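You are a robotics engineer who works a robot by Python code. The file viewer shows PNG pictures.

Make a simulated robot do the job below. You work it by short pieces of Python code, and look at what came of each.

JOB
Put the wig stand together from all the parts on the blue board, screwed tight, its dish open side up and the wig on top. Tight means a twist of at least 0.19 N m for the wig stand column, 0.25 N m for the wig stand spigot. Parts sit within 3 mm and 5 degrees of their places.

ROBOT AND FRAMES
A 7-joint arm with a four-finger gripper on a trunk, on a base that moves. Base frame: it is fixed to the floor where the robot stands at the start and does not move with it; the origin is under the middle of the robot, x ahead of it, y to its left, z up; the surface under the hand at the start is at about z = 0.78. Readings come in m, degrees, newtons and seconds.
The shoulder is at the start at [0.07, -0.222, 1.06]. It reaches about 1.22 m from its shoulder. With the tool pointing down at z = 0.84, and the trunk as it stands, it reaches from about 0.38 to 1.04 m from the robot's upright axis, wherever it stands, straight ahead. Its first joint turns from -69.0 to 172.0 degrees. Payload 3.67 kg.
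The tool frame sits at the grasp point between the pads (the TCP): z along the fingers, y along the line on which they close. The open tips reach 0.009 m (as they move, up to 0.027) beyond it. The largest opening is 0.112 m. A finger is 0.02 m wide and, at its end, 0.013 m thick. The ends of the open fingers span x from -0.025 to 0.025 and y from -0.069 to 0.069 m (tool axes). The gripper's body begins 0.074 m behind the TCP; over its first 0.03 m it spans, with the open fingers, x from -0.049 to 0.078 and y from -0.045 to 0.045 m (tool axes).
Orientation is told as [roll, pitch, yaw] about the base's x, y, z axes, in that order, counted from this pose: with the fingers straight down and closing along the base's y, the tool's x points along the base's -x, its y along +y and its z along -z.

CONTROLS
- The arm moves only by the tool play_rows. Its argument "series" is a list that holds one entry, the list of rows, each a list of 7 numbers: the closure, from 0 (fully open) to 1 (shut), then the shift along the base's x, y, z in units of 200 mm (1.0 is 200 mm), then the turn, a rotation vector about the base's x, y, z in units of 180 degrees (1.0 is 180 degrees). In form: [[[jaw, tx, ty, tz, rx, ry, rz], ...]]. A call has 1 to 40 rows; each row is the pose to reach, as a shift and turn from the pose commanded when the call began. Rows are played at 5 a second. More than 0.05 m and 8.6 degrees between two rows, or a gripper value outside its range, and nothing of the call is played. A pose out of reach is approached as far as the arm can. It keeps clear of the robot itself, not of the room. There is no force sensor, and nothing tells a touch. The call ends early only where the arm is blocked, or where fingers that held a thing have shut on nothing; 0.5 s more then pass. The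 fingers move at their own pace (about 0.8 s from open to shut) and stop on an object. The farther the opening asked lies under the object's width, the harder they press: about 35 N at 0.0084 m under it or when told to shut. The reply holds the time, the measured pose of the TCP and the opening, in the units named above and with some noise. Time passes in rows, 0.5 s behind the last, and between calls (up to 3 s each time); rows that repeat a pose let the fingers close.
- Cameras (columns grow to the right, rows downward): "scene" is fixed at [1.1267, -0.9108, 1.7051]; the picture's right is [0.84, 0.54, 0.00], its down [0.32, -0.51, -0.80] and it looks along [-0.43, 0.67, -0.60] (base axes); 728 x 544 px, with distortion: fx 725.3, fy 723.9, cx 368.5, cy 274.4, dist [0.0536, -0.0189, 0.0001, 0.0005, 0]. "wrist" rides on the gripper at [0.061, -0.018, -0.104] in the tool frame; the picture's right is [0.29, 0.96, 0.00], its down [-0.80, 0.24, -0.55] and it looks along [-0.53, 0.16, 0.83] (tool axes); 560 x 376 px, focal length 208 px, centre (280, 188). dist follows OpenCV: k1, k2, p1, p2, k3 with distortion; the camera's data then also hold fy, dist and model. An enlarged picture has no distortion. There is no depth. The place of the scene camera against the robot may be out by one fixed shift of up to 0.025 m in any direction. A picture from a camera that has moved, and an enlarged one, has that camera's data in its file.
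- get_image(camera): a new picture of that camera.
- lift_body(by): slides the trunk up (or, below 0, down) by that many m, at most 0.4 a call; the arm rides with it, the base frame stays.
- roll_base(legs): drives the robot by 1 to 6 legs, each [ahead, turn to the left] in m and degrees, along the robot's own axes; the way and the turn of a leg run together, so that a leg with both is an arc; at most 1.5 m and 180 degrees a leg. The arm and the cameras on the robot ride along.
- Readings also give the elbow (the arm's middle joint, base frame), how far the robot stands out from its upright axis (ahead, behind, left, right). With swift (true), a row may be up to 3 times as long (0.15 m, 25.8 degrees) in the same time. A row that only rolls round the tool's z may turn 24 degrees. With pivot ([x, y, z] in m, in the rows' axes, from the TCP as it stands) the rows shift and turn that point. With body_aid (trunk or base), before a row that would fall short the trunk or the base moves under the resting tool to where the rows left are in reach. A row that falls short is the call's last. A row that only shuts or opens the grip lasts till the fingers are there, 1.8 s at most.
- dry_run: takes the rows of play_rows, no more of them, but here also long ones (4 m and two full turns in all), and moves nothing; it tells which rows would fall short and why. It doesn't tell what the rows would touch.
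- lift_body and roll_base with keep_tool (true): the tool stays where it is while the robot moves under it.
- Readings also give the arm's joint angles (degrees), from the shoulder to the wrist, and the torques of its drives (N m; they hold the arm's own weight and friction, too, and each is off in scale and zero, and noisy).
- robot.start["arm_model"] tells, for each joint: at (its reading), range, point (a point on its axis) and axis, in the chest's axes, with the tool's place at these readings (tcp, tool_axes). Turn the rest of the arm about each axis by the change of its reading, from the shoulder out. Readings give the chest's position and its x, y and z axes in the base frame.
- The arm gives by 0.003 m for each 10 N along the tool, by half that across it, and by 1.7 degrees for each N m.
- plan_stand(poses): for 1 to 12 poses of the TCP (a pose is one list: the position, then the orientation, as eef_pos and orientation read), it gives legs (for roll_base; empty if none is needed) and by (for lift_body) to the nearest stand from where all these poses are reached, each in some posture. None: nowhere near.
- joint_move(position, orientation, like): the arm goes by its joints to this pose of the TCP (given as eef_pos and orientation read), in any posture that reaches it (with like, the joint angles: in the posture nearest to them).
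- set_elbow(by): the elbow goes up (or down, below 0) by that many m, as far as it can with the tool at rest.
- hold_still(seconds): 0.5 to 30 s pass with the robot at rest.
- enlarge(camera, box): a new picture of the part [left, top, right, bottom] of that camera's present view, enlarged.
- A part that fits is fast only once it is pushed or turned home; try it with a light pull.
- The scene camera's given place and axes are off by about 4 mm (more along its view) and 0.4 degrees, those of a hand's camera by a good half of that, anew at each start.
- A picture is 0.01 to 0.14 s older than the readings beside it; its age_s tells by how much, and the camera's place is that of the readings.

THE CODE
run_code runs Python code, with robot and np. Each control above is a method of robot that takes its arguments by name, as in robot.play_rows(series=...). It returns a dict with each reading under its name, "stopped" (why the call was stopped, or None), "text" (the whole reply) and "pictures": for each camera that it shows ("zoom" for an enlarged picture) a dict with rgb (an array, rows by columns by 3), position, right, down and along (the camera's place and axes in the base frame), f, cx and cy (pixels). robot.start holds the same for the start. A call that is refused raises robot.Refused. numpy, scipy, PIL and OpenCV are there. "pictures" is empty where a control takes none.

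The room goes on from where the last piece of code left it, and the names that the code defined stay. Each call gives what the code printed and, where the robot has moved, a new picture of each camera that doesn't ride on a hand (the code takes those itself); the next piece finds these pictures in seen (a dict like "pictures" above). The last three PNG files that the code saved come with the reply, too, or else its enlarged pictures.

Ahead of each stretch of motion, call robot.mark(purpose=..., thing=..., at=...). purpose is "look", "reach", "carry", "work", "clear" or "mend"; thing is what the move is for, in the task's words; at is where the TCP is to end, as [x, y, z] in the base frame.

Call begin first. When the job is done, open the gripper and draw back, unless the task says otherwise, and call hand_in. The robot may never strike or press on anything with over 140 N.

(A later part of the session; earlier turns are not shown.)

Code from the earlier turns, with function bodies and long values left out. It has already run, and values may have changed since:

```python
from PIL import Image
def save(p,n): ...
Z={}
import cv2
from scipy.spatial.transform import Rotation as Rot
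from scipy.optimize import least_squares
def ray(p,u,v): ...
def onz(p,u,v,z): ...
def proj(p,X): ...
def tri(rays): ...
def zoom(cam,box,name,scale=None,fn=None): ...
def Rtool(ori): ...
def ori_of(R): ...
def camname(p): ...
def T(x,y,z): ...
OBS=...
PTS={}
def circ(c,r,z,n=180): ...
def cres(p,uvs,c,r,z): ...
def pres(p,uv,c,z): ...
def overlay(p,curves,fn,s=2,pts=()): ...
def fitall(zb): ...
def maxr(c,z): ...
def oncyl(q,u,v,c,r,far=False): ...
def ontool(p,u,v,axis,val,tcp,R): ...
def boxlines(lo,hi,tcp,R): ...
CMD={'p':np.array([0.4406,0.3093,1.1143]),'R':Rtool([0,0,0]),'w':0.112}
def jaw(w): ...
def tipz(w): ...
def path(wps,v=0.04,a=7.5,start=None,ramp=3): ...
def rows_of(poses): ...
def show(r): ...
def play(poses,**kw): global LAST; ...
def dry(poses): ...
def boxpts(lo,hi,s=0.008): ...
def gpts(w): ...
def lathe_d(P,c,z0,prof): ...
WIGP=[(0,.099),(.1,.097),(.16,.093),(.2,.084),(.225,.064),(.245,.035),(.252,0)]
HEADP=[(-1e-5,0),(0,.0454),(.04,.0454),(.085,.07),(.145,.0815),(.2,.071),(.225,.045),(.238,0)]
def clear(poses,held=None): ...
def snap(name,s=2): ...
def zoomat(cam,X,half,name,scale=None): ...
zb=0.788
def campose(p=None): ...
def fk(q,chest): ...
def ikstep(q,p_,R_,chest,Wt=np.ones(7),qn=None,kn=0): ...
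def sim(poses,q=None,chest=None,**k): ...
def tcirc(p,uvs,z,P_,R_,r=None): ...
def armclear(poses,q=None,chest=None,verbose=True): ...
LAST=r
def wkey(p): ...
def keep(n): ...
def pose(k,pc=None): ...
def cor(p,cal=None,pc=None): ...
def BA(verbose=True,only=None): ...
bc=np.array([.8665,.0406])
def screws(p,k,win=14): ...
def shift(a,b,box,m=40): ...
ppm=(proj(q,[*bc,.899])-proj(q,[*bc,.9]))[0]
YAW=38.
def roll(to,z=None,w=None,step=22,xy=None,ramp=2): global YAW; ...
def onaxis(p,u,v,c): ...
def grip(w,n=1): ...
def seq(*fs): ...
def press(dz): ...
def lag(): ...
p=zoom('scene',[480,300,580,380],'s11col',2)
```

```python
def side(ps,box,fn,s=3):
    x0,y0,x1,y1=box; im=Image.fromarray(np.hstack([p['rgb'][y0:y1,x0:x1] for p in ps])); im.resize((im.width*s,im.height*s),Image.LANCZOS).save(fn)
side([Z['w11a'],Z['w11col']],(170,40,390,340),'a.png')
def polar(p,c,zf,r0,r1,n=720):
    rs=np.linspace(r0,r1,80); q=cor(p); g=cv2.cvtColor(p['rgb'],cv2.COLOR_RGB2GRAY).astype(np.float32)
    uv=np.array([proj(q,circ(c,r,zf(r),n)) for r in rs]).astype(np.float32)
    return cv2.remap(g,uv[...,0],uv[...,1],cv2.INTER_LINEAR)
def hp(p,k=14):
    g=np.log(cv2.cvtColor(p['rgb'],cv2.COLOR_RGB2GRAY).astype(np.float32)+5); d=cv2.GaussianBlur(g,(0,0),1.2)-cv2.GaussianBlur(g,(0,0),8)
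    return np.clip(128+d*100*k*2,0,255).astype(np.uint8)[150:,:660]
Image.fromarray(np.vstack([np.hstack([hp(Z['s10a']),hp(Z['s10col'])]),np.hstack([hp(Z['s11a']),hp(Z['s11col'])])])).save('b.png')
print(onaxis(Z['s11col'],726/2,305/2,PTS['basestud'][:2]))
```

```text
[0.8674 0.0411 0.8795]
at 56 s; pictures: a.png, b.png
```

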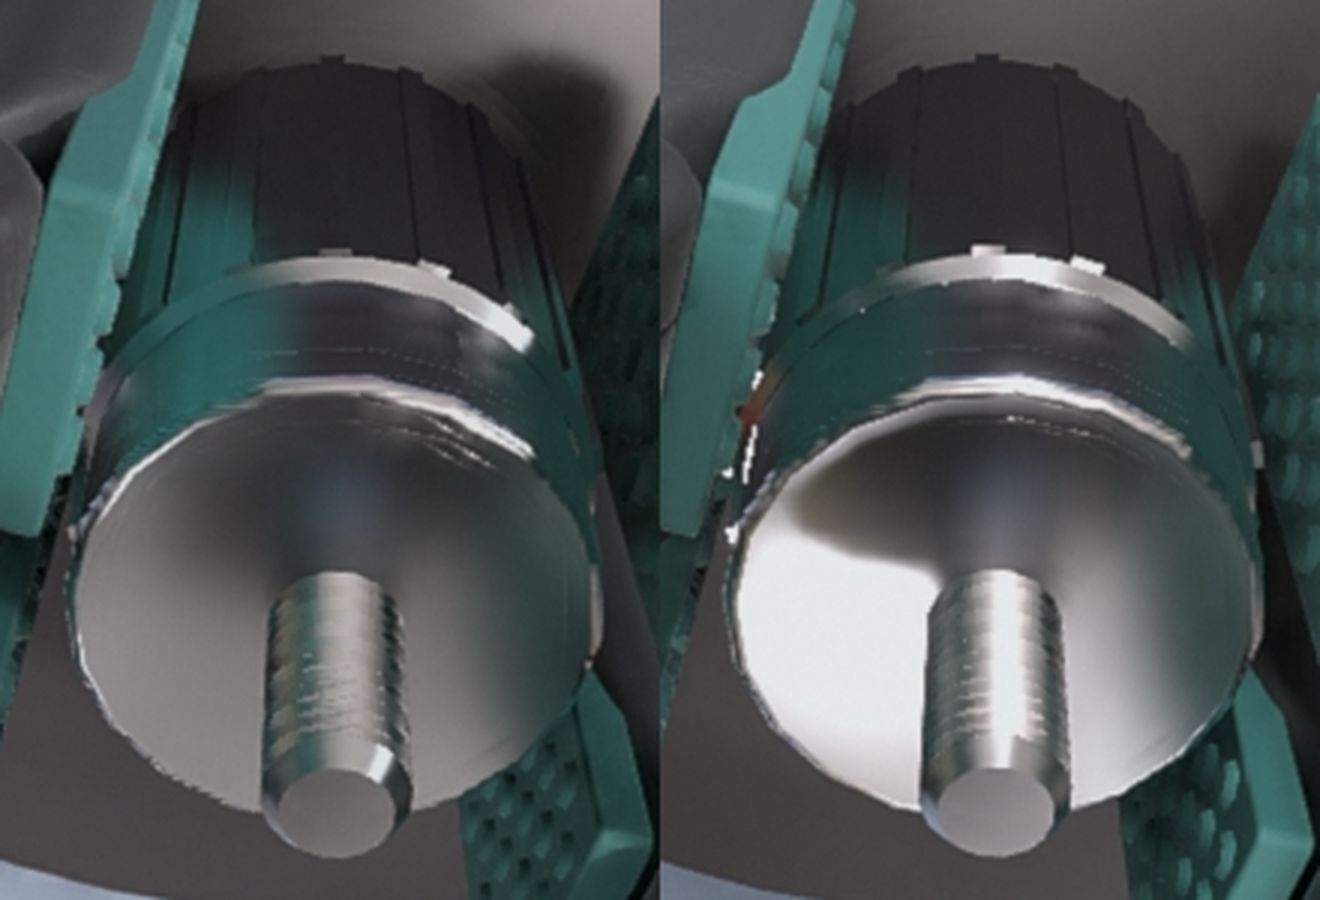

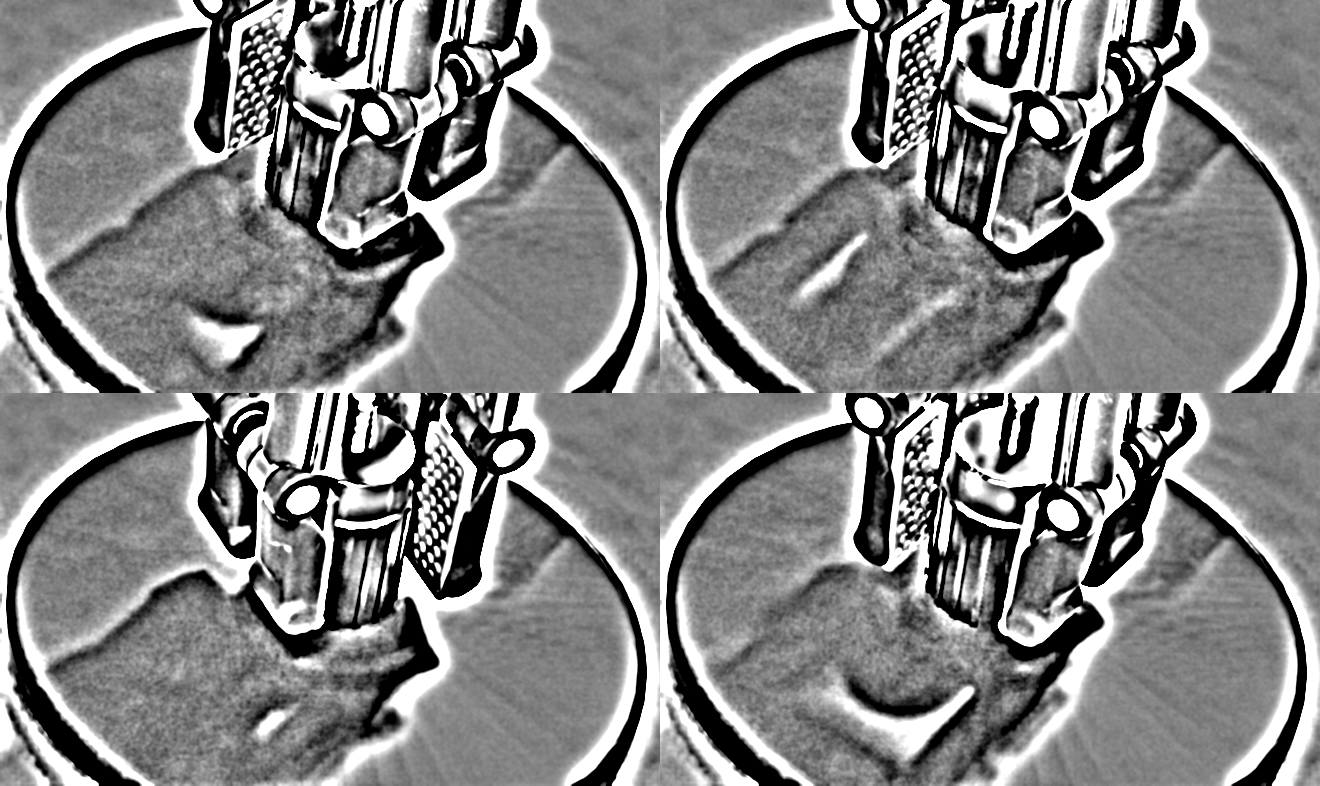

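```python
r=play(roll(YAW-14,step=7,ramp=1)); print('LAG',YAW,lag())
p=zoom('wrist',[215,110,345,235],'w12col')
p=zoom('scene',[480,300,580,380],'s12col',2)
side([Z['w11col'],Z['w12col']],(170,40,390,340),'a.png')
Image.fromarray(np.hstack([hp(Z['s11col'],25),hp(Z['s12col'],25)])).save('b.png')
print(shift(Z['s11col'],Z['s12col'],(348,142,380,165),10))
```

```text
stopped None | t 56.5 pos [0.868, 0.0417, 0.8499] ori [0.0, 0.1, -115.2] open 0.0316
  q [81.2, 15.4, 82.1, 70.0, 85.4, 77.6, -9.0] tau [45.31, -3.63, 15.65, 5.41, 0.59, 0.04, 0.81] elbow [0.5744, -0.325, 1.1774] chest [-0.0001, 0.0004, 1.2603]
  cmd [0.8665 0.0406 0.846 ] [   0.    0. -116.] 0 err mm [1.5 1.1 3.9]
LAG -116 (np.float64(0.76), 0.8, 0.81)
[-1.9437  6.6582  0.4285]
at 56 s; pictures: scene, s12col.png, a.png, b.png
```

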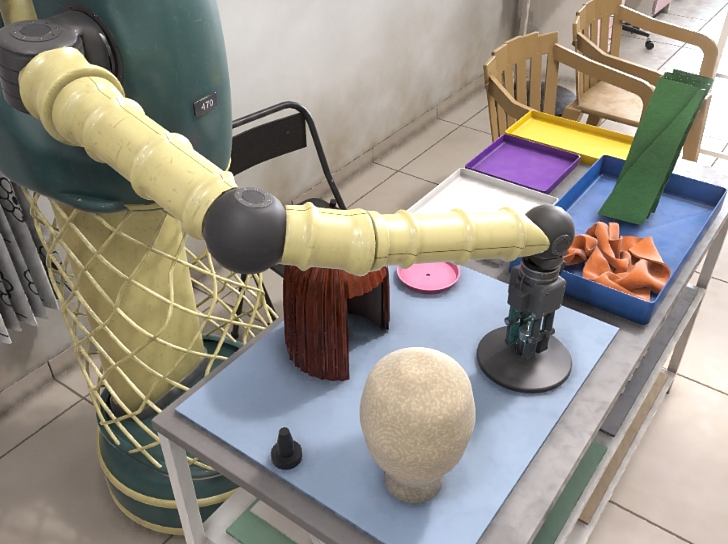

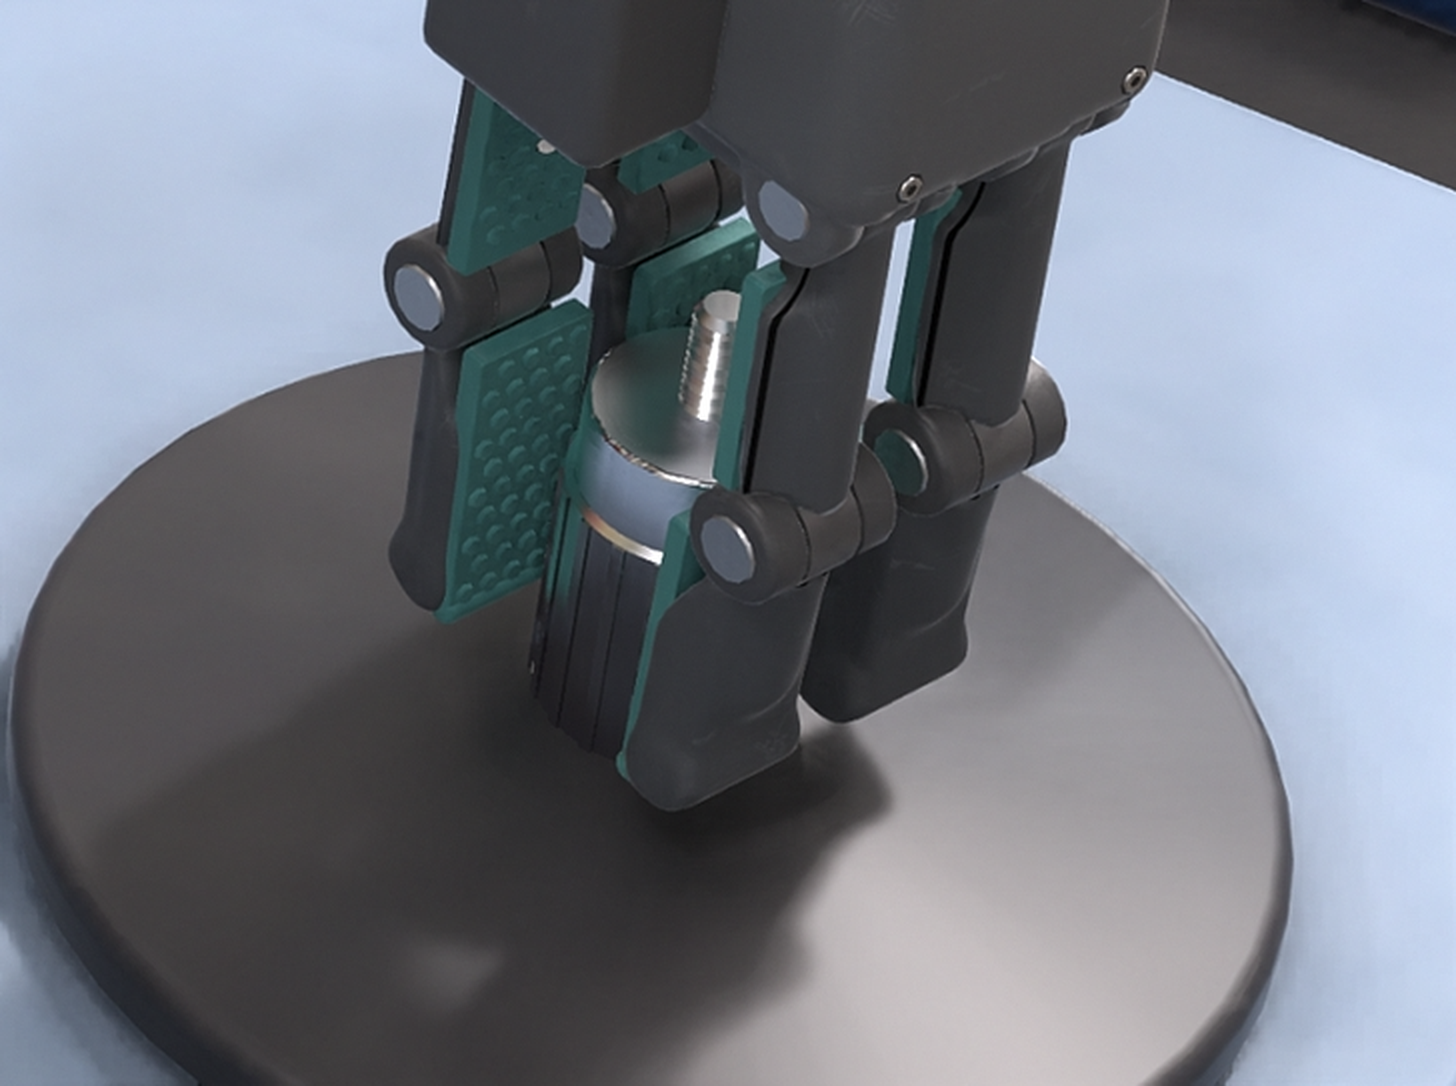

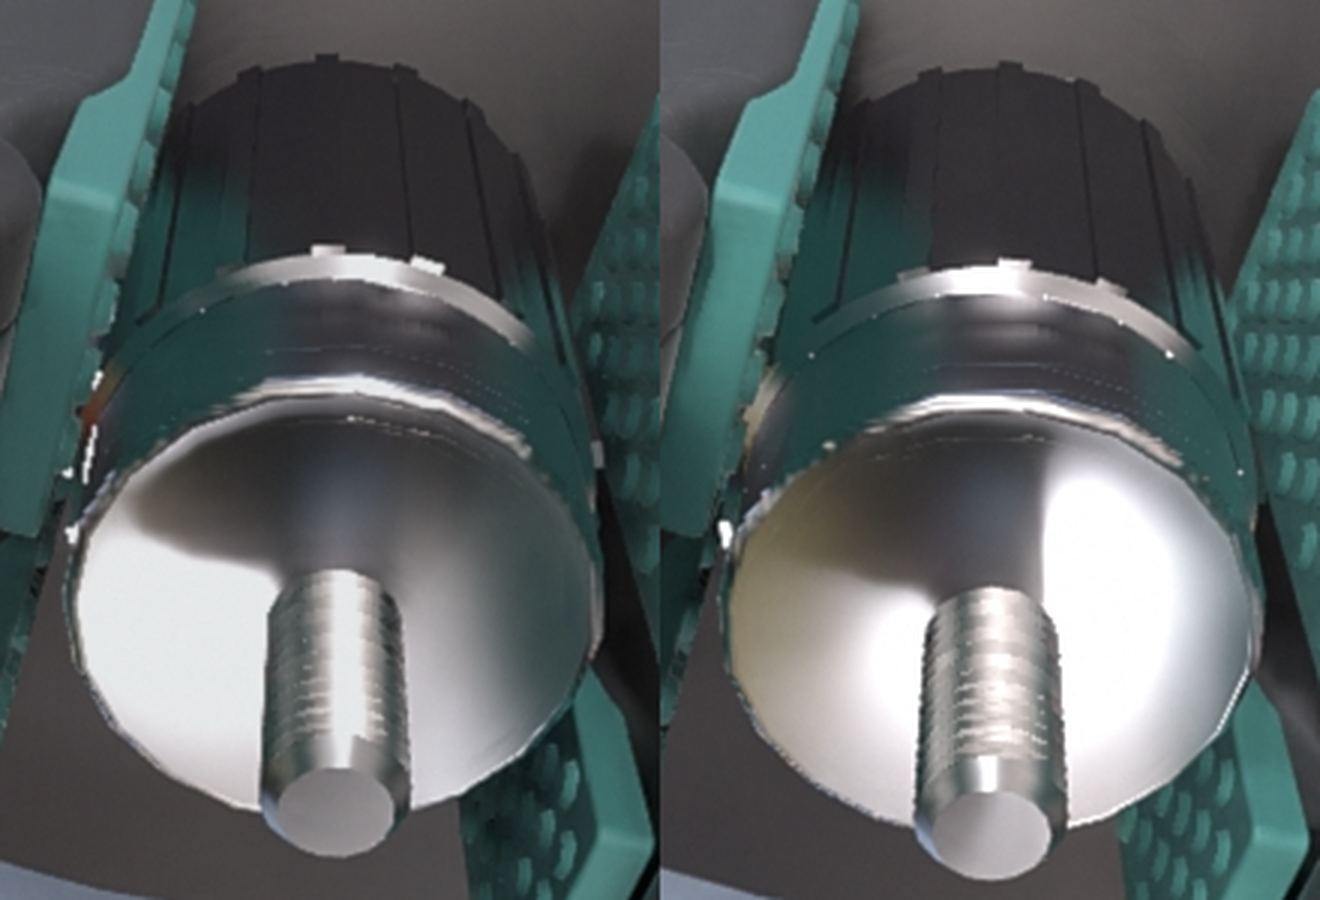

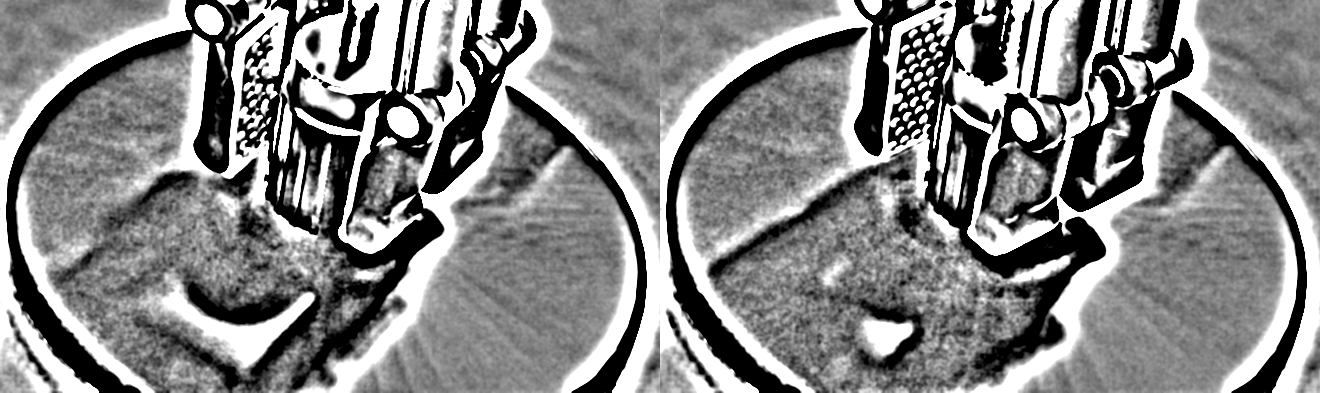

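```python
def Rx(a): return Rot.from_euler('x',a,degrees=True).as_matrix()
def Ry(a): return Rot.from_euler('y',a,degrees=True).as_matrix()
def Rz(a): return Rot.from_euler('z',a,degrees=True).as_matrix()
wc=np.array([.5565,-.099]); hc=np.array([.8245,-.291]); OBST={'wig':(wc,zb,WIGP),'head':(hc,zb,HEADP)}
sc=np.array([.8676,.0412])
OBST['stand']=(sc,zb,[(0,.083),(.015,.082),(.026,.018),(.074,.018),(.0741,.004),(.092,.004),(.0921,0)])
dc=np.array([.601,.169]); Rd0=Rtool([0,0,-100]); Rd=Rd0@Rx(21); ed=Rd0[:,1]
tipc=np.r_[dc,zb+.009]+ed*.058; gd=tipc-Rd[:,2]*.026; print(gd)
pre=gd-Rd[:,2]*.06
robot.mark(purpose='clear',thing='wig stand column',at=[.8665,.0406,.925])
A=seq(lambda:grip(.055),lambda:path([((*bc,.915),None,.055),((.80,.085,.935),Rtool([0,0,-110])@Rx(8),.04),(pre,Rd,.024)],v=.04))
clear(A);armclear(A)
k=next(i for i,a in enumerate(A) if a[0][2]>.92)
print(k,len(A))
robot.mark(purpose='reach',thing='wig stand dish',at=gd.tolist())
r=play(A); keep('13')
snap('w13'); zoomat('wrist',[*dc,zb],110,'w13d'); zoomat('scene',CMD['p']+[-.03,0,.0],100,'s13',2)
```

```text
[0.6673 0.1573 0.8213]
11 rows; clearance {'wig': (np.float64(152.2), 10), 'head': (np.float64(201.2), 0), 'stand': (np.float64(7.8), 0), 'board': (np.float64(32.4), 0)}
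 arm {'wig': (56, 10), 'head': (115, 0), 'stand': (142, 0), 'table': (235, 0)} q [ 79.  12.  85.  82. 101.  86. -12.] margin [ 85.  35.  61.  62.  63.  29. 160.] elbow [ 0.58 -0.3   1.16]
4 11
stopped None | t 59.5 pos [0.6906, 0.1519, 0.88] ori [-21.0, -0.1, -100.0] open 0.0242
  q [78.5, 12.4, 86.6, 81.9, 100.3, 86.6, -11.4] tau [46.49, -4.85, 19.3, 7.65, 1.0, -0.09, 0.41] elbow [0.5746, -0.2989, 1.1557] chest [0.0006, -0.0015, 1.2581]
  cmd [0.6885 0.1536 0.8773] [ -21.    0. -100.] 0.024 err mm [ 2.1 -1.7  2.7]
campose [0.6902 0.153  0.8793] [-20.99   0.03 -99.93] minus cmd [ 1.7 -0.6  2. ]
at 59 s; pictures: scene, w13.png, w13d.png, s13.png
```

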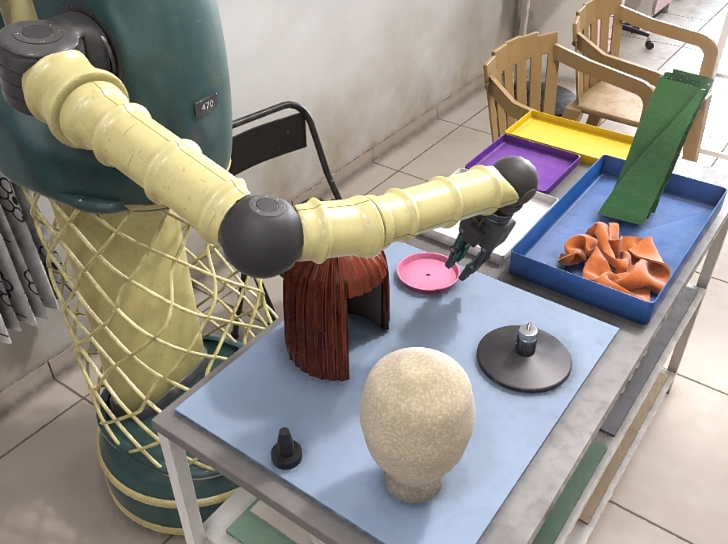

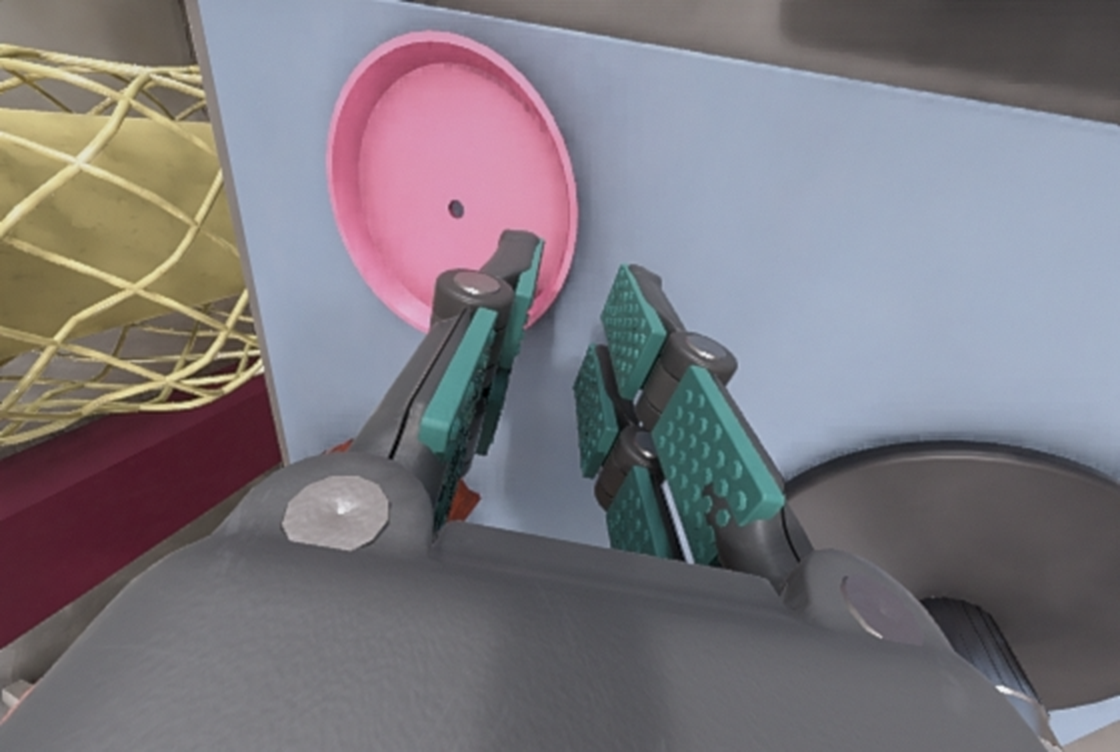

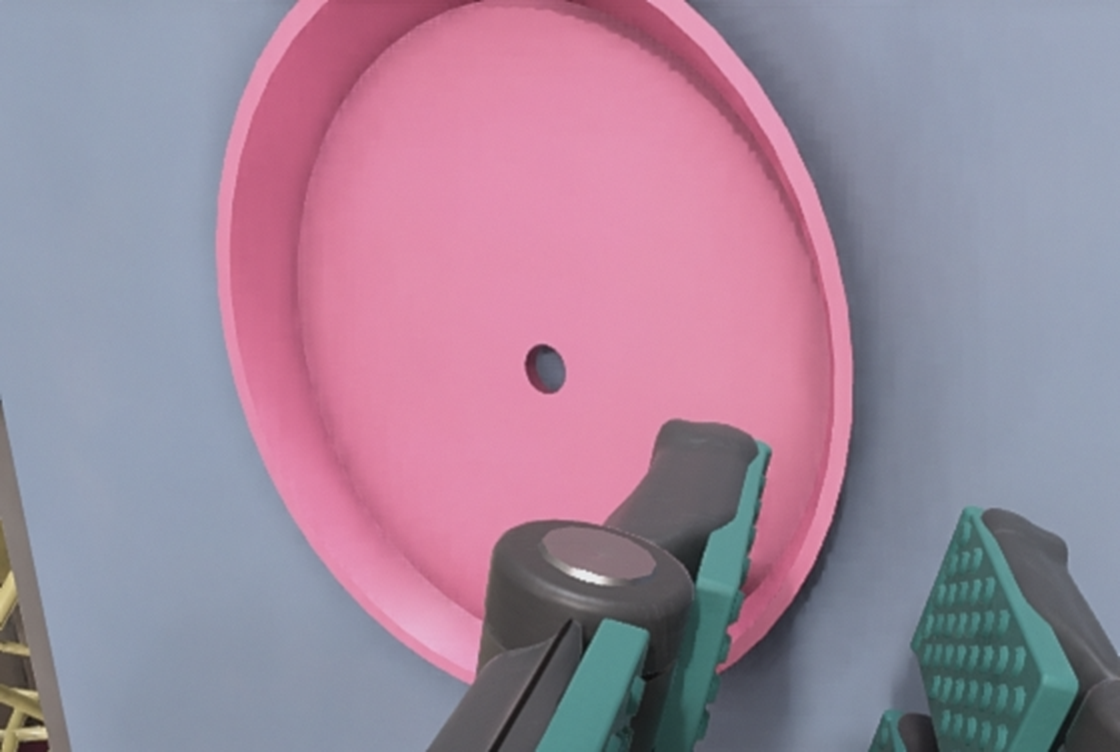

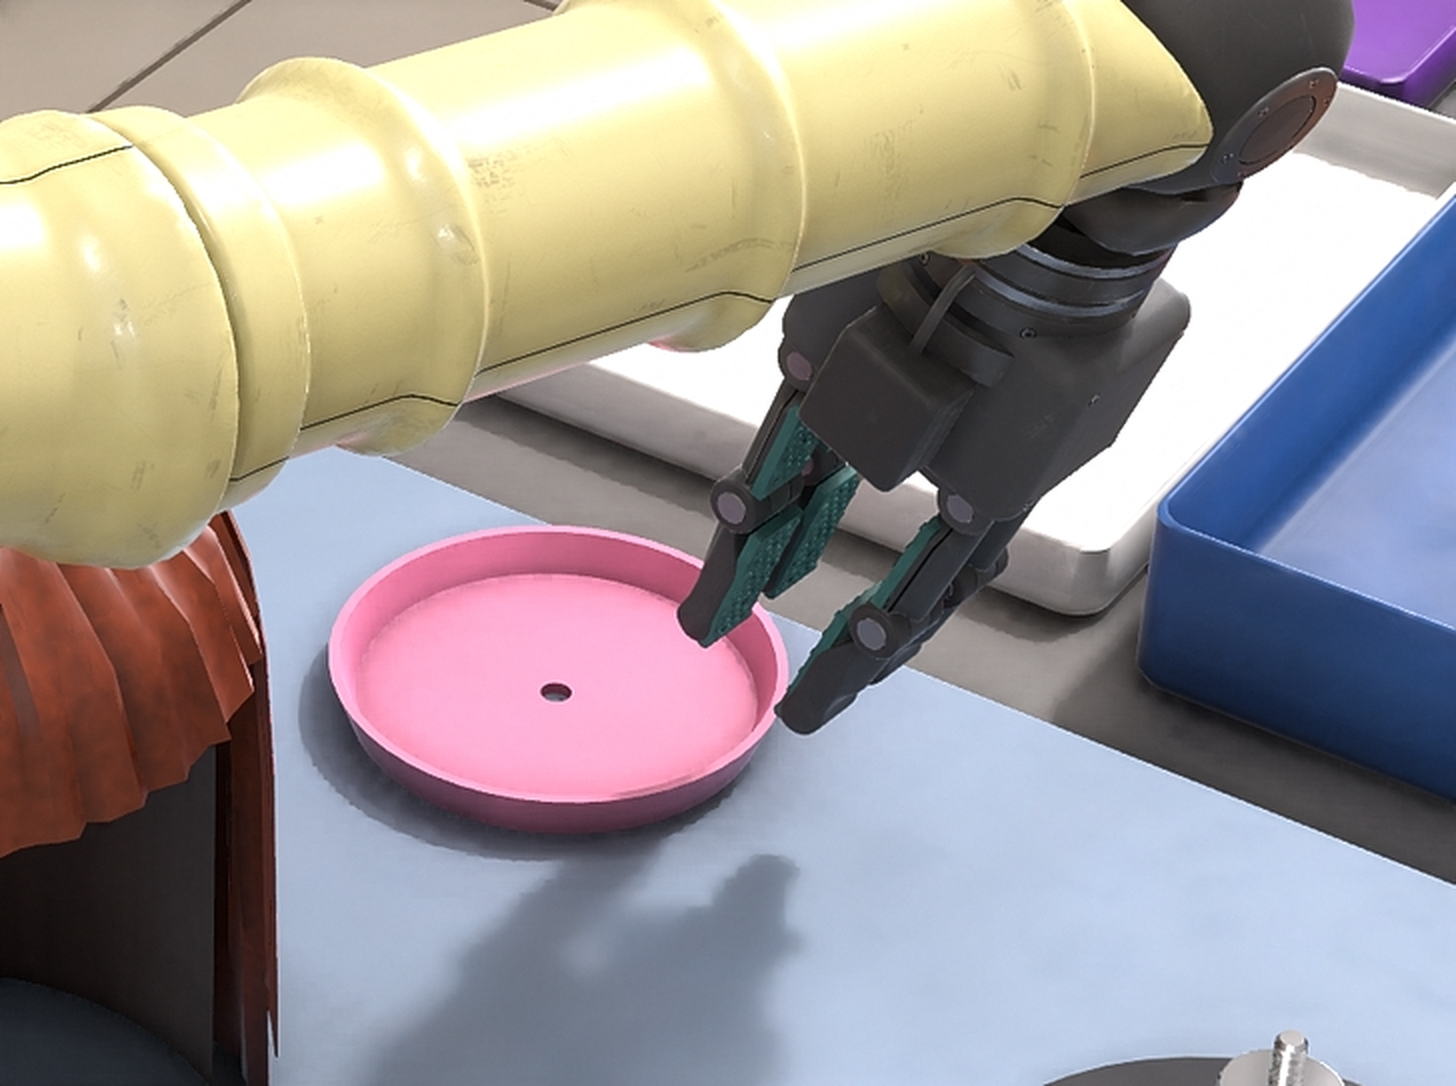

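```python
OBS['dishhole'].append((Z['w13d'],545.5/2,369/2,.7))
BA(only=['dishhole','basestud','colstud','c1'])
dh=PTS['dishhole']
def f(x):
    R,hk,Ri,Rin,Rb,h0=x;c=dh[:2]
    p=Z['dish'];w=Z['w13d']
    return np.array(cres(p,[(128,235),(608,250),(365,97),(370,386),(200,131),(530,141),(200,337),(540,343)],c,R,hk)+cres(w,np.array([(217,245),(292,0),(235,385),(325,570),(470,683),(853,385),(815,190),(685,0),(800,590)])/2,c,R,hk)+cres(p,[(365,417),(280,403),(470,403)],c,Rb,dh[2]-.003)+cres(p,[(365,148),(250,166),(480,175),(157,270),(575,285)],c,Ri,dh[2])+cres(w,np.array([(298,260),(345,105),(345,490),(440,600)])/2,c,Ri,dh[2])+cres(p,[(140,235),(596,250),(365,104),(370,378)],c,Rin,hk))
s=least_squares(f,[.065,.805,.057,.062,.056,0]);print(s.x,(s.fun*1e3).round(1))
```

```text
cost 14.1 91
scene [  8.   -1.9 -22.4] [-0.39  0.03  0.18]
wrist [ 0.1 -2.3  2.1] [-0.13 -0.01 -0.1 ]
dishhole [0.6008 0.1699 0.7924] sd [0.8 0.6 1. ] [[-0.0, 0.1], [-0.0, 0.1], [-0.0, -0.0]]
c1 [0.4508 0.2549 0.7868] sd [1.1 1.1 1.5] [[-0.1, 0.1], [0.1, 0.0]]
colstud [ 0.5342 -0.2446  0.8559] sd [0.6 0.7 0.9] [[0.5, -0.3], [-0.4, -0.3]]
basestud [0.8679 0.0413 0.8276] sd [0.6 0.9 1.2] [[-0.2, 0.2], [-0.1, 0.2], [-0.2, -0.1]]
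pose 4 [0.8683 0.0405 0.8661] [ 0.18 -0.13 37.96] -read [ 0.1  0.1 -0.1] -cmd [ 1.8 -0.1  1.1]
pose 5 [0.8676 0.0422 0.8641] [ 0.16 -0.16 37.92] -read [-0.  -0.2  0.2] -cmd [1.1 1.6 4.6]
pose 6 [0.8669 0.0407 0.8623] [ 0.09 -0.22 72.83] -read [ 0.  -0.3  0.3] -cmd [0.4 0.1 2.8]
pose 13 [0.6905 0.1522 0.8799] [-21.     0.03 -99.93] -read [-0.1  0.3 -0.1] -cmd [ 2.  -1.4  2.6]
[0.066  0.8048 0.0582 0.0626 0.0604 0.    ] [-0.2  0.  -0.4  0.4  0.  -0.2 -0.2 -1.4 -0.3  0.7  0.1  1.  -0.3  0.2  0.1  0.1  0.4  0.3  0.1 -0.4 -0.3 -0.9 -1.1 -0.7 -0.3 -0.2 -0.8  2.6  1.7
 -0.1  0.1 -0.4  0.4]
at 59 s; pictures: none, as the robot has not moved
```

```python
OFF=np.array([.0018,-.001,.0022]); dc=dh[:2]
tipc=np.r_[dc,.7973]+ed*.0588; gd=tipc-Rd[:,2]*.026-OFF
A=seq(lambda:path([(gd-Rd[:,2]*.012,None,.019),(gd,None,.017)],v=.022),lambda:grip(.017),lambda:grip(0,2))
clear(A);armclear(A)
r=play(A); keep('14')
zoom('wrist',[60,30,360,260],'w14d'); zoom('scene',[385,225,495,305],'s14',2)
```

```text
8 rows; clearance {'wig': (np.float64(141.2), 4), 'head': (np.float64(319.0), 0), 'stand': (np.float64(104.7), 4), 'board': (np.float64(-1.0), 4)}
 arm {'wig': (11, 4), 'head': (137, 4), 'stand': (168, 4), 'table': (193, 7)} q [ 76.  12.  83.  82.  98.  82. -11.] margin [ 92.  35.  61.  62.  64.  29. 161.] elbow [ 0.57 -0.29  1.13]
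stopped None | t 61.5 pos [0.6667, 0.1616, 0.8202] ori [-21.0, 0.0, -100.0] open 0.0085
  q [75.3, 11.6, 83.9, 82.0, 97.8, 82.7, -10.9] tau [46.44, -4.18, 17.49, 9.07, 0.92, 0.47, 0.55] elbow [0.5707, -0.2913, 1.125] chest [0.0008, -0.0013, 1.2581]
  cmd [0.6661 0.159  0.8194] [ -21.    0. -100.] 0 err mm [0.6 2.6 0.8]
campose [0.6682 0.1614 0.8204] [ -21.07    0.12 -100.04] minus cmd [2.1 2.4 1. ]
at 62 s; pictures: scene, w14d.png, s14.png
```

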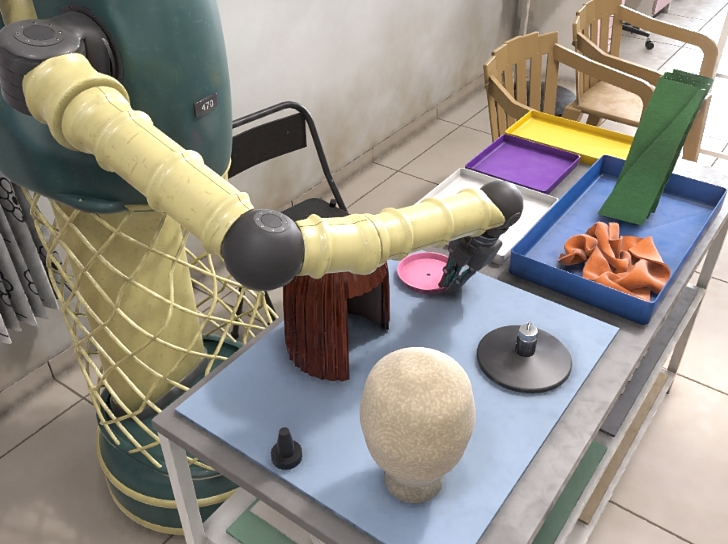

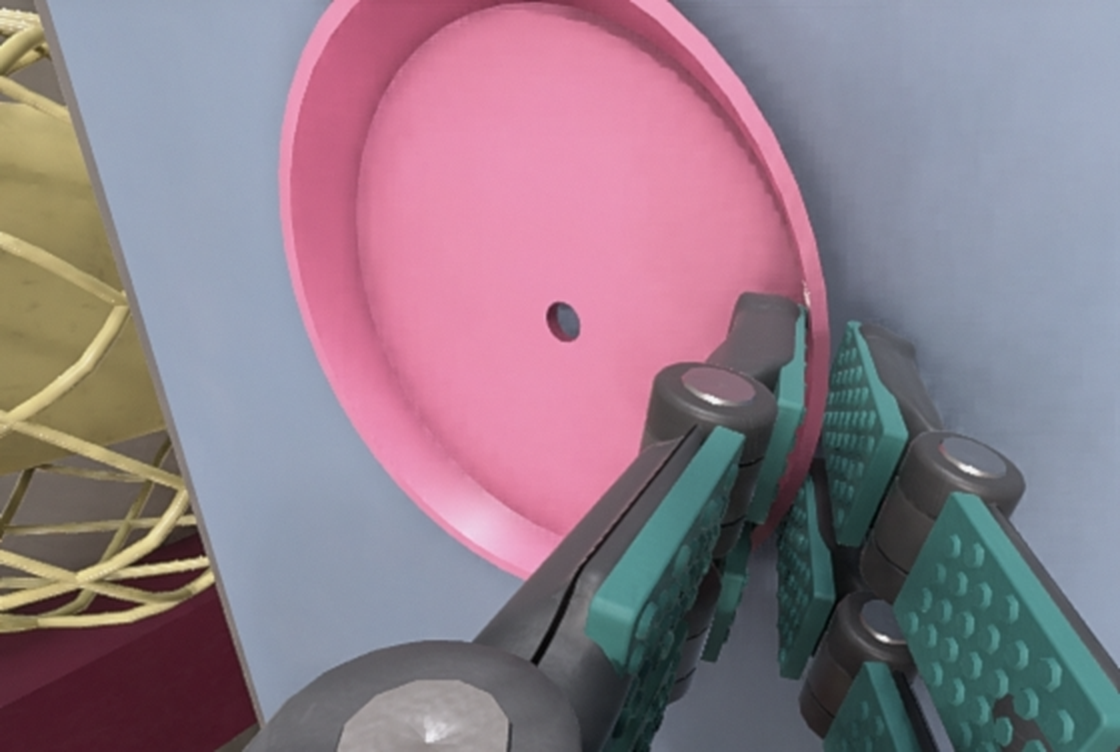

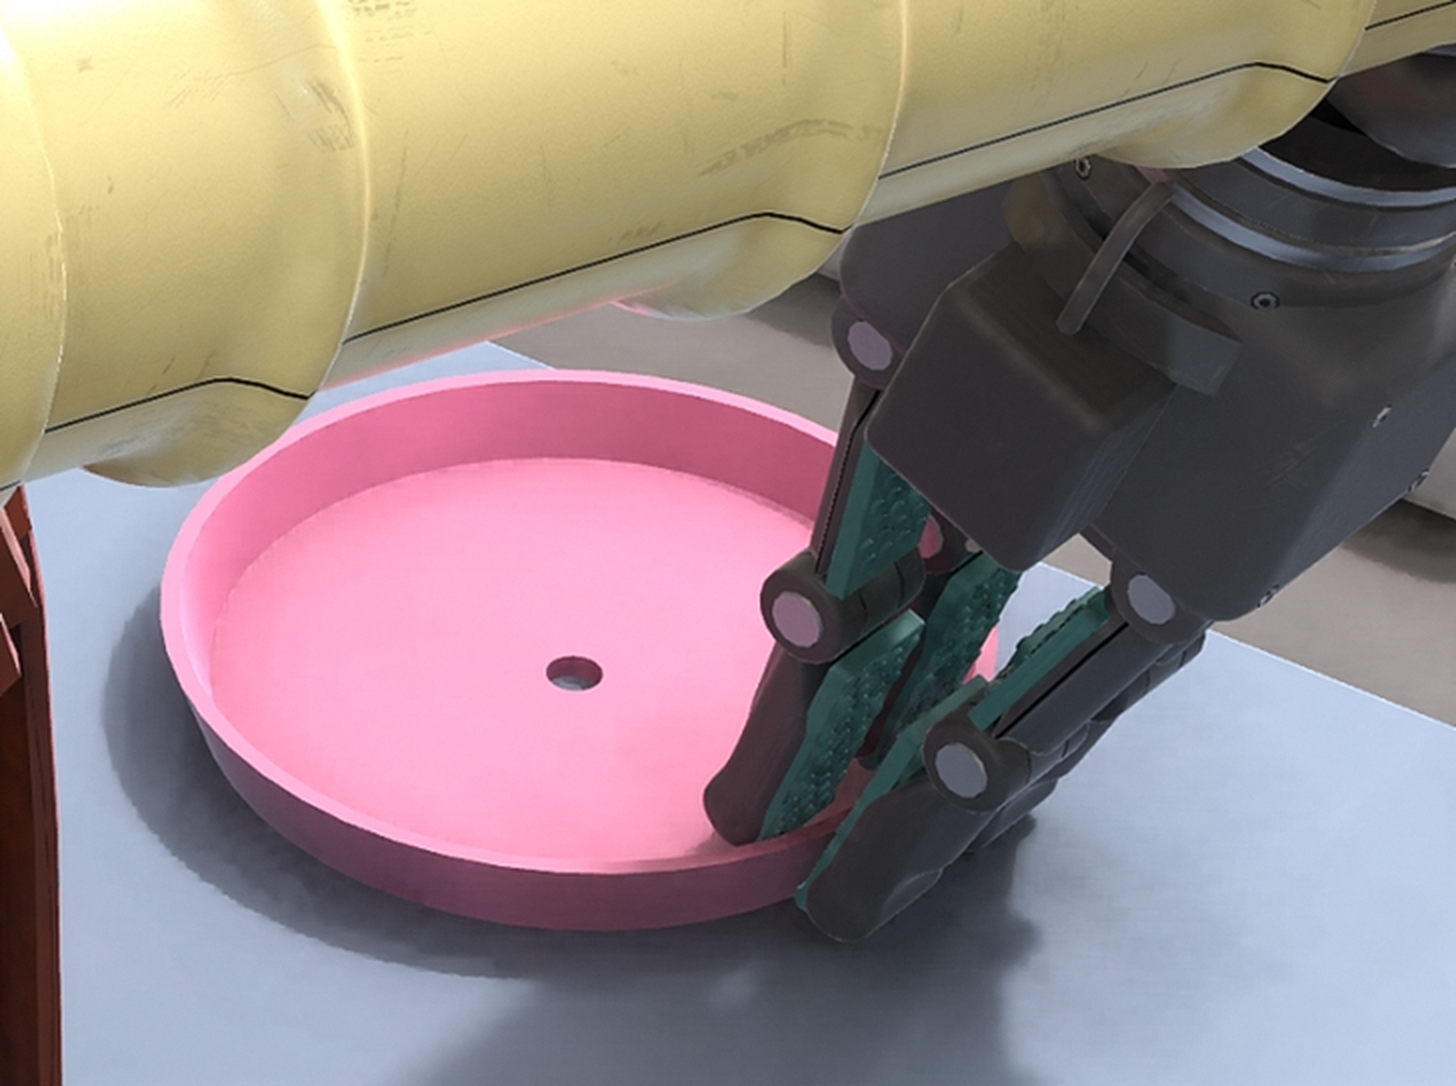

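```python
tgt=CMD['p']+np.r_[sc-dc,.106]
robot.mark(purpose='carry',thing='wig stand dish',at=(tgt-[0,0,.032]).tolist())
A=path([(CMD['p']+[.002,0,.03],None,None),(CMD['p']+[.09,-.043,.112],None,None),(tgt,None,None)],v=.033,ramp=4)
clear(A);armclear(A)
r=play(A); keep('15')
zoom('wrist',[60,30,360,260],'w15d'); zoom('wrist',[165,90,255,150],'w15h'); zoom('scene',[475,275,595,365],'s15',2)
```

```text
14 rows; clearance {'wig': (np.float64(141.8), 0), 'head': (np.float64(222.9), 13), 'stand': (np.float64(21.1), 9), 'board': (np.float64(10.4), 0)}
 arm {'wig': (16, 0), 'head': (139, 0), 'stand': (173, 0), 'table': (201, 0)} q [ 83.   2.  86.  34. 104.  98. -48.] margin [ 86.  25.  60.  32.  60.  17. 124.] elbow [ 0.59 -0.2   1.2 ]
stopped None | t 64.8 pos [0.9344, 0.0294, 0.9273] ori [-20.8, -0.1, -100.0] open 0.0085
  q [83.2, 1.8, 87.3, 33.2, 102.5, 98.4, -48.2] tau [56.49, -3.5, 8.63, 5.73, 0.75, 0.72, 0.41] elbow [0.5866, -0.1997, 1.1955] chest [0.001, -0.0, 1.2606]
  cmd [0.9329 0.0304 0.9254] [ -21.    0. -100.] 0.0 err mm [ 1.5 -1.   1.9]
campose [0.9351 0.0312 0.9264] [ -20.98   -0.07 -100.04] minus cmd [2.2 0.9 1. ]
at 65 s; pictures: scene, w15d.png, w15h.png, s15.png
```

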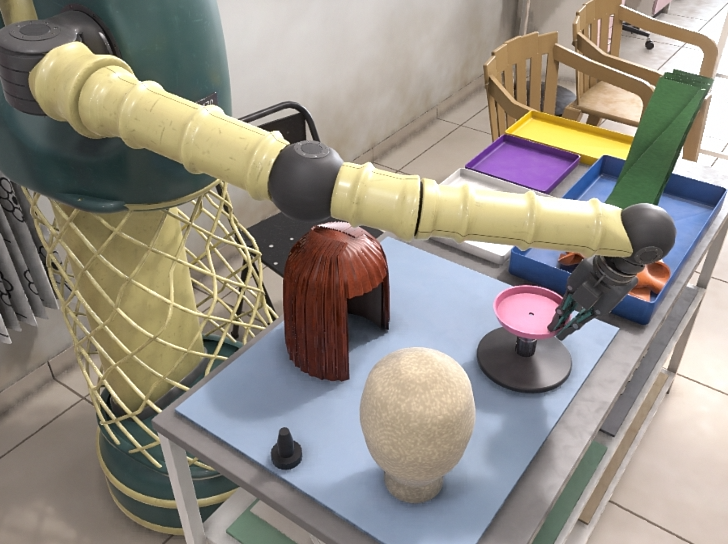

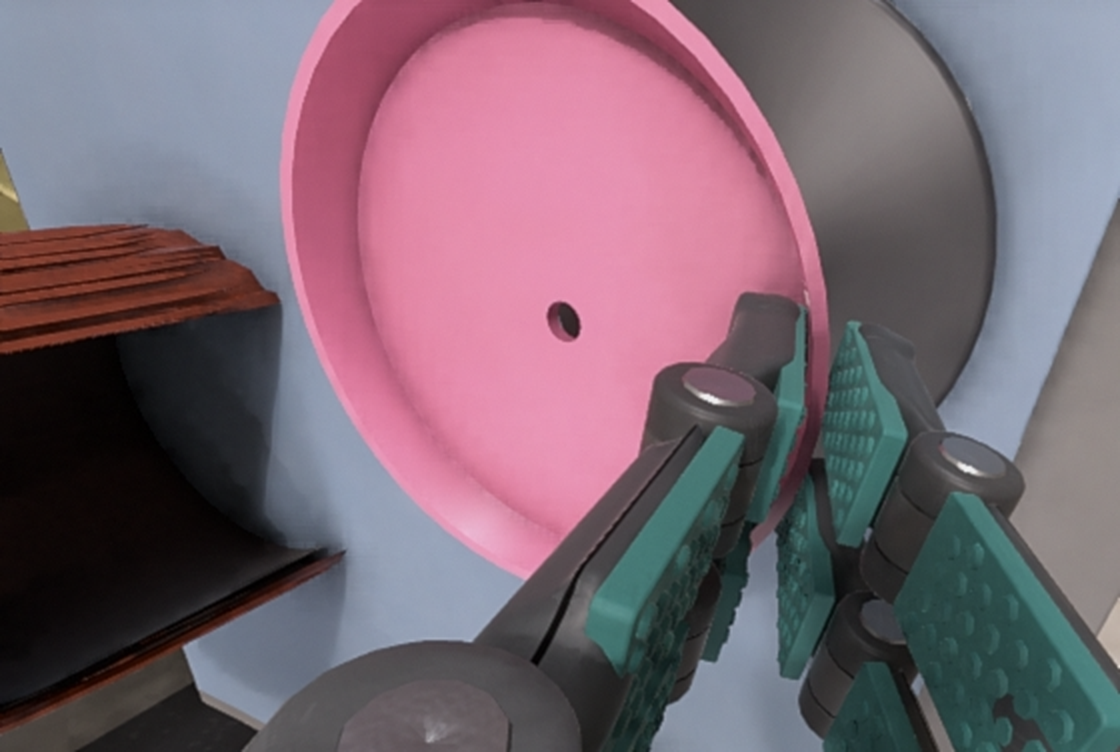

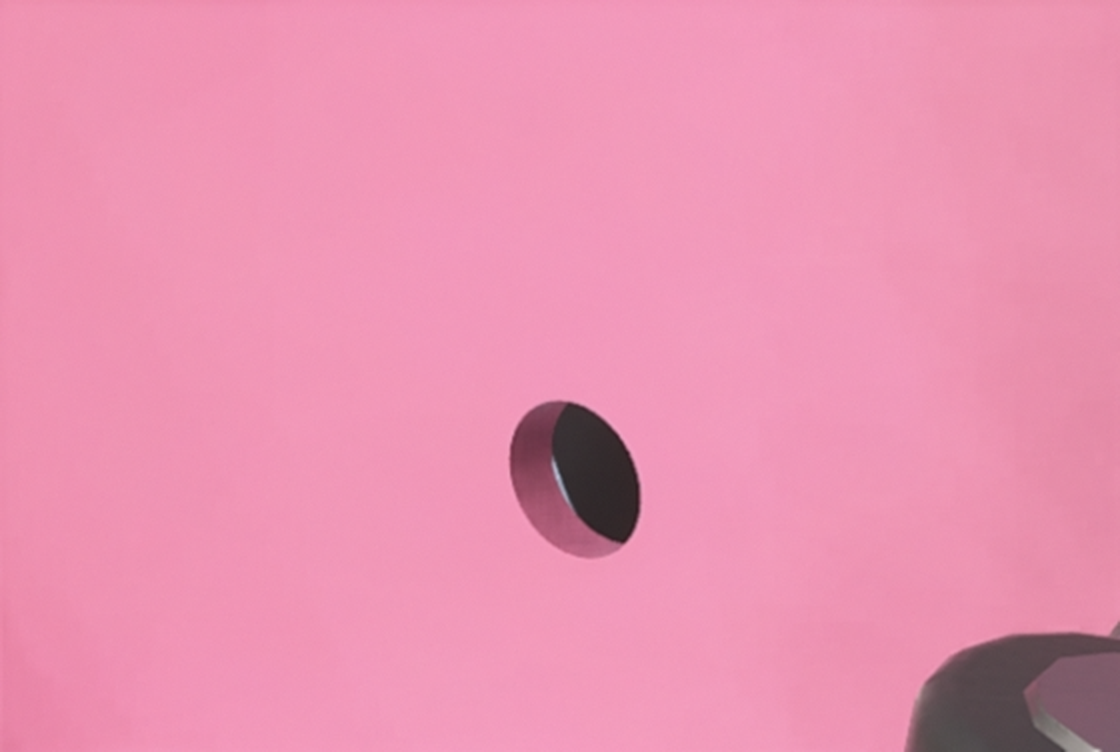

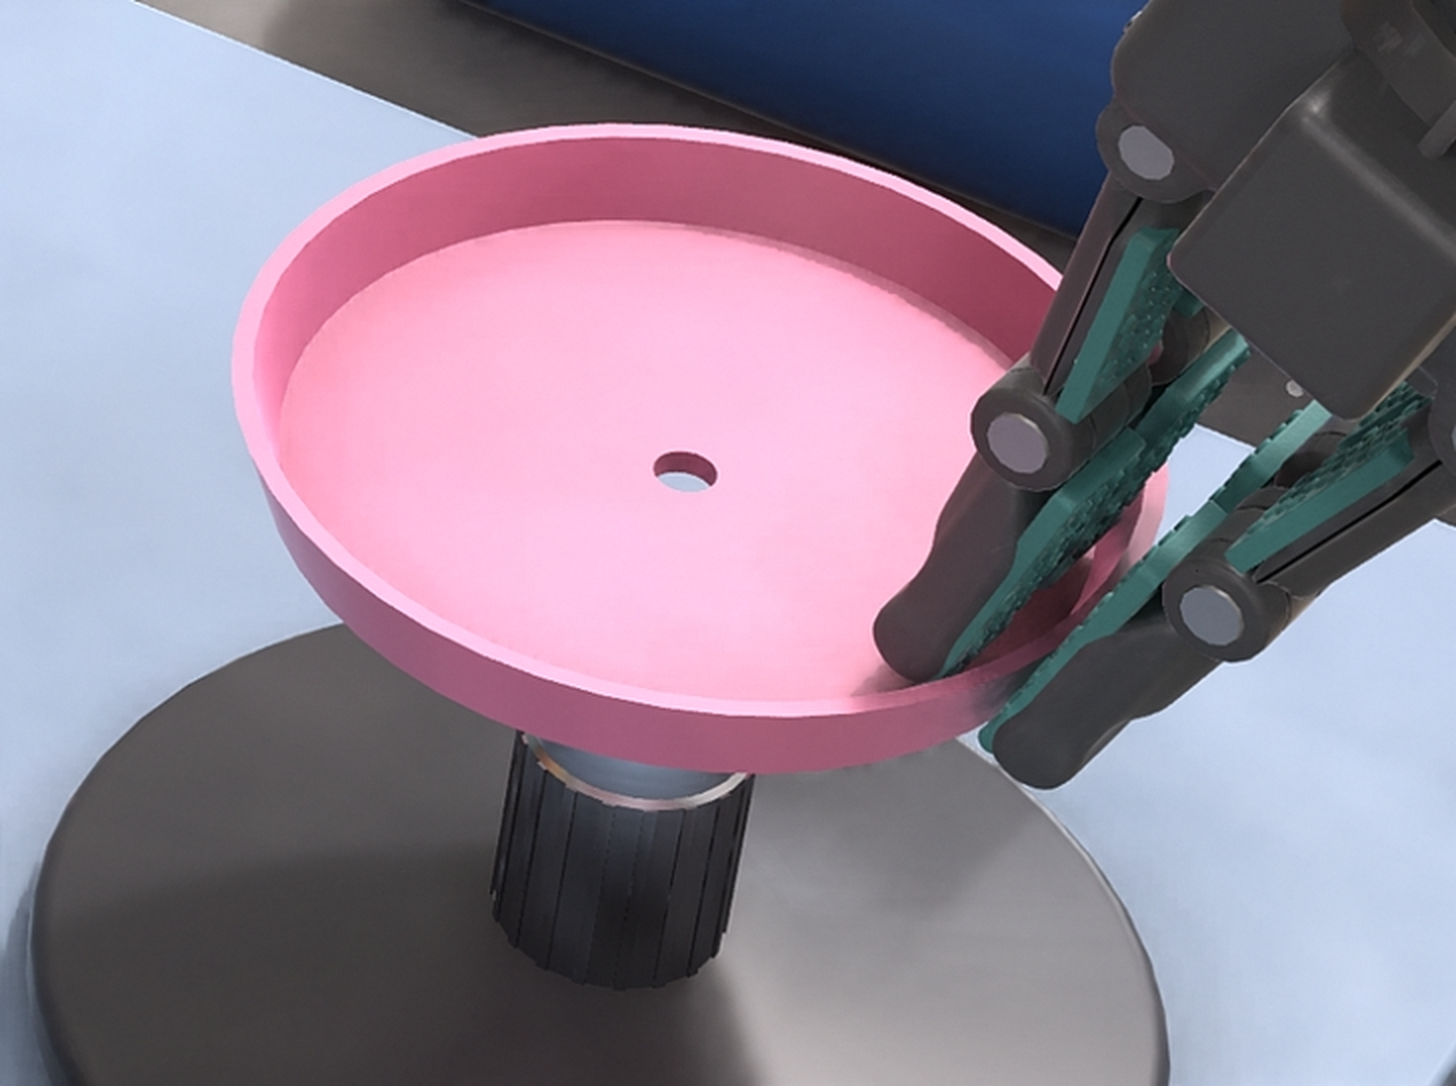

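```python
OBS['hole15']=[(Z['w15h'],575.5/2,479.5/2,1.5),(Z['s15'],685.5/2,471/2,1)]
OBS['hole14']=[(Z['w14d'],563.5/2,322/2,.5),(Z['s14'],574.5/2,673.5/2,1)]
BA(only=['hole15','hole14','basestud'])
for k in ('14','15'): print(pose(k)[1].T@(PTS['hole'+k]-pose(k)[0]))
st=onaxis(Z['s13'],1291/2,1040/2,PTS['basestud'][:2]);print(st,onaxis(Z['s11col'],726/2,305/2,PTS['basestud'][:2]))
def fitrim(obs,c0,R):
    def f(x):
        n=np.array([x[3],x[4],1]);n/=np.linalg.norm(n);r=[]
        for p,uvs in obs:
            q=cor(p)
            for u,v in uvs:
                o,d=ray(q,u/2,v/2);X=o+d*((x[:3]-o)@n)/(d@n);r.append(np.linalg.norm(X-x[:3])-R)
        return r
    s=least_squares(f,[*c0,0,0]);print('rim',s.x[:3],np.degrees(s.x[3:]),np.abs(s.fun).max());return s.x
fitrim([(Z['s15'],[(232,360),(300,226),(450,143),(620,122),(800,146),(980,225),(270,505),(420,635),(600,699),(800,717)]),(Z['w15d'],[(281,175),(332,0),(305,315),(385,462),(520,577),(668,0),(770,130),(823,285)])],PTS['hole15']+[0,0,.013],.066)
snap('w15'); zoom('wrist',[0,85,150,265],'w15wig')
```

```text
cost 16.3 99
scene [  8.4  -1.6 -22.7] [-0.38  0.01  0.2 ]
wrist [ 0.1 -2.2  2.1] [-0.11 -0.01 -0.1 ]
basestud [0.868  0.0412 0.8275] sd [0.5 0.9 1.1] [[-0.2, 0.2], [-0.1, 0.2], [-0.1, -0.1]]
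hole15 [0.8679 0.0409 0.8989] sd [0.6 0.6 0.8] [[-0.2, -0.0], [0.2, 0.2]]
hole14 [0.6002 0.1721 0.791 ] sd [0.7 0.6 0.8] [[0.1, 0.0], [-0.1, -0.2]]
pose 6 [0.8669 0.0407 0.8623] [ 0.09 -0.22 72.83] -read [ 0.  -0.3  0.3] -cmd [0.4 0.1 2.8]
pose 13 [0.6905 0.1522 0.8799] [-21.     0.03 -99.93] -read [-0.1  0.3 -0.1] -cmd [ 2.  -1.4  2.6]
pose 14 [0.6673 0.1615 0.8201] [ -21.06    0.12 -100.04] -read [ 0.6 -0.1 -0.1] -cmd [1.2 2.5 0.7]
pose 15 [0.9343 0.0299 0.9273] [ -20.99   -0.07 -100.05] -read [-0.1  0.5 -0. ] -cmd [ 1.4 -0.4  1.9]
[-0.0013 -0.0529  0.0515]
[-0.0008 -0.0527  0.0506]
[0.8674 0.0411 0.8784] [0.8675 0.0411 0.8794]
rim [0.8672 0.0407 0.9103] [-0.31   -0.2468] 0.001122731357508927
at 65 s; pictures: w15.png, w15wig.png
```

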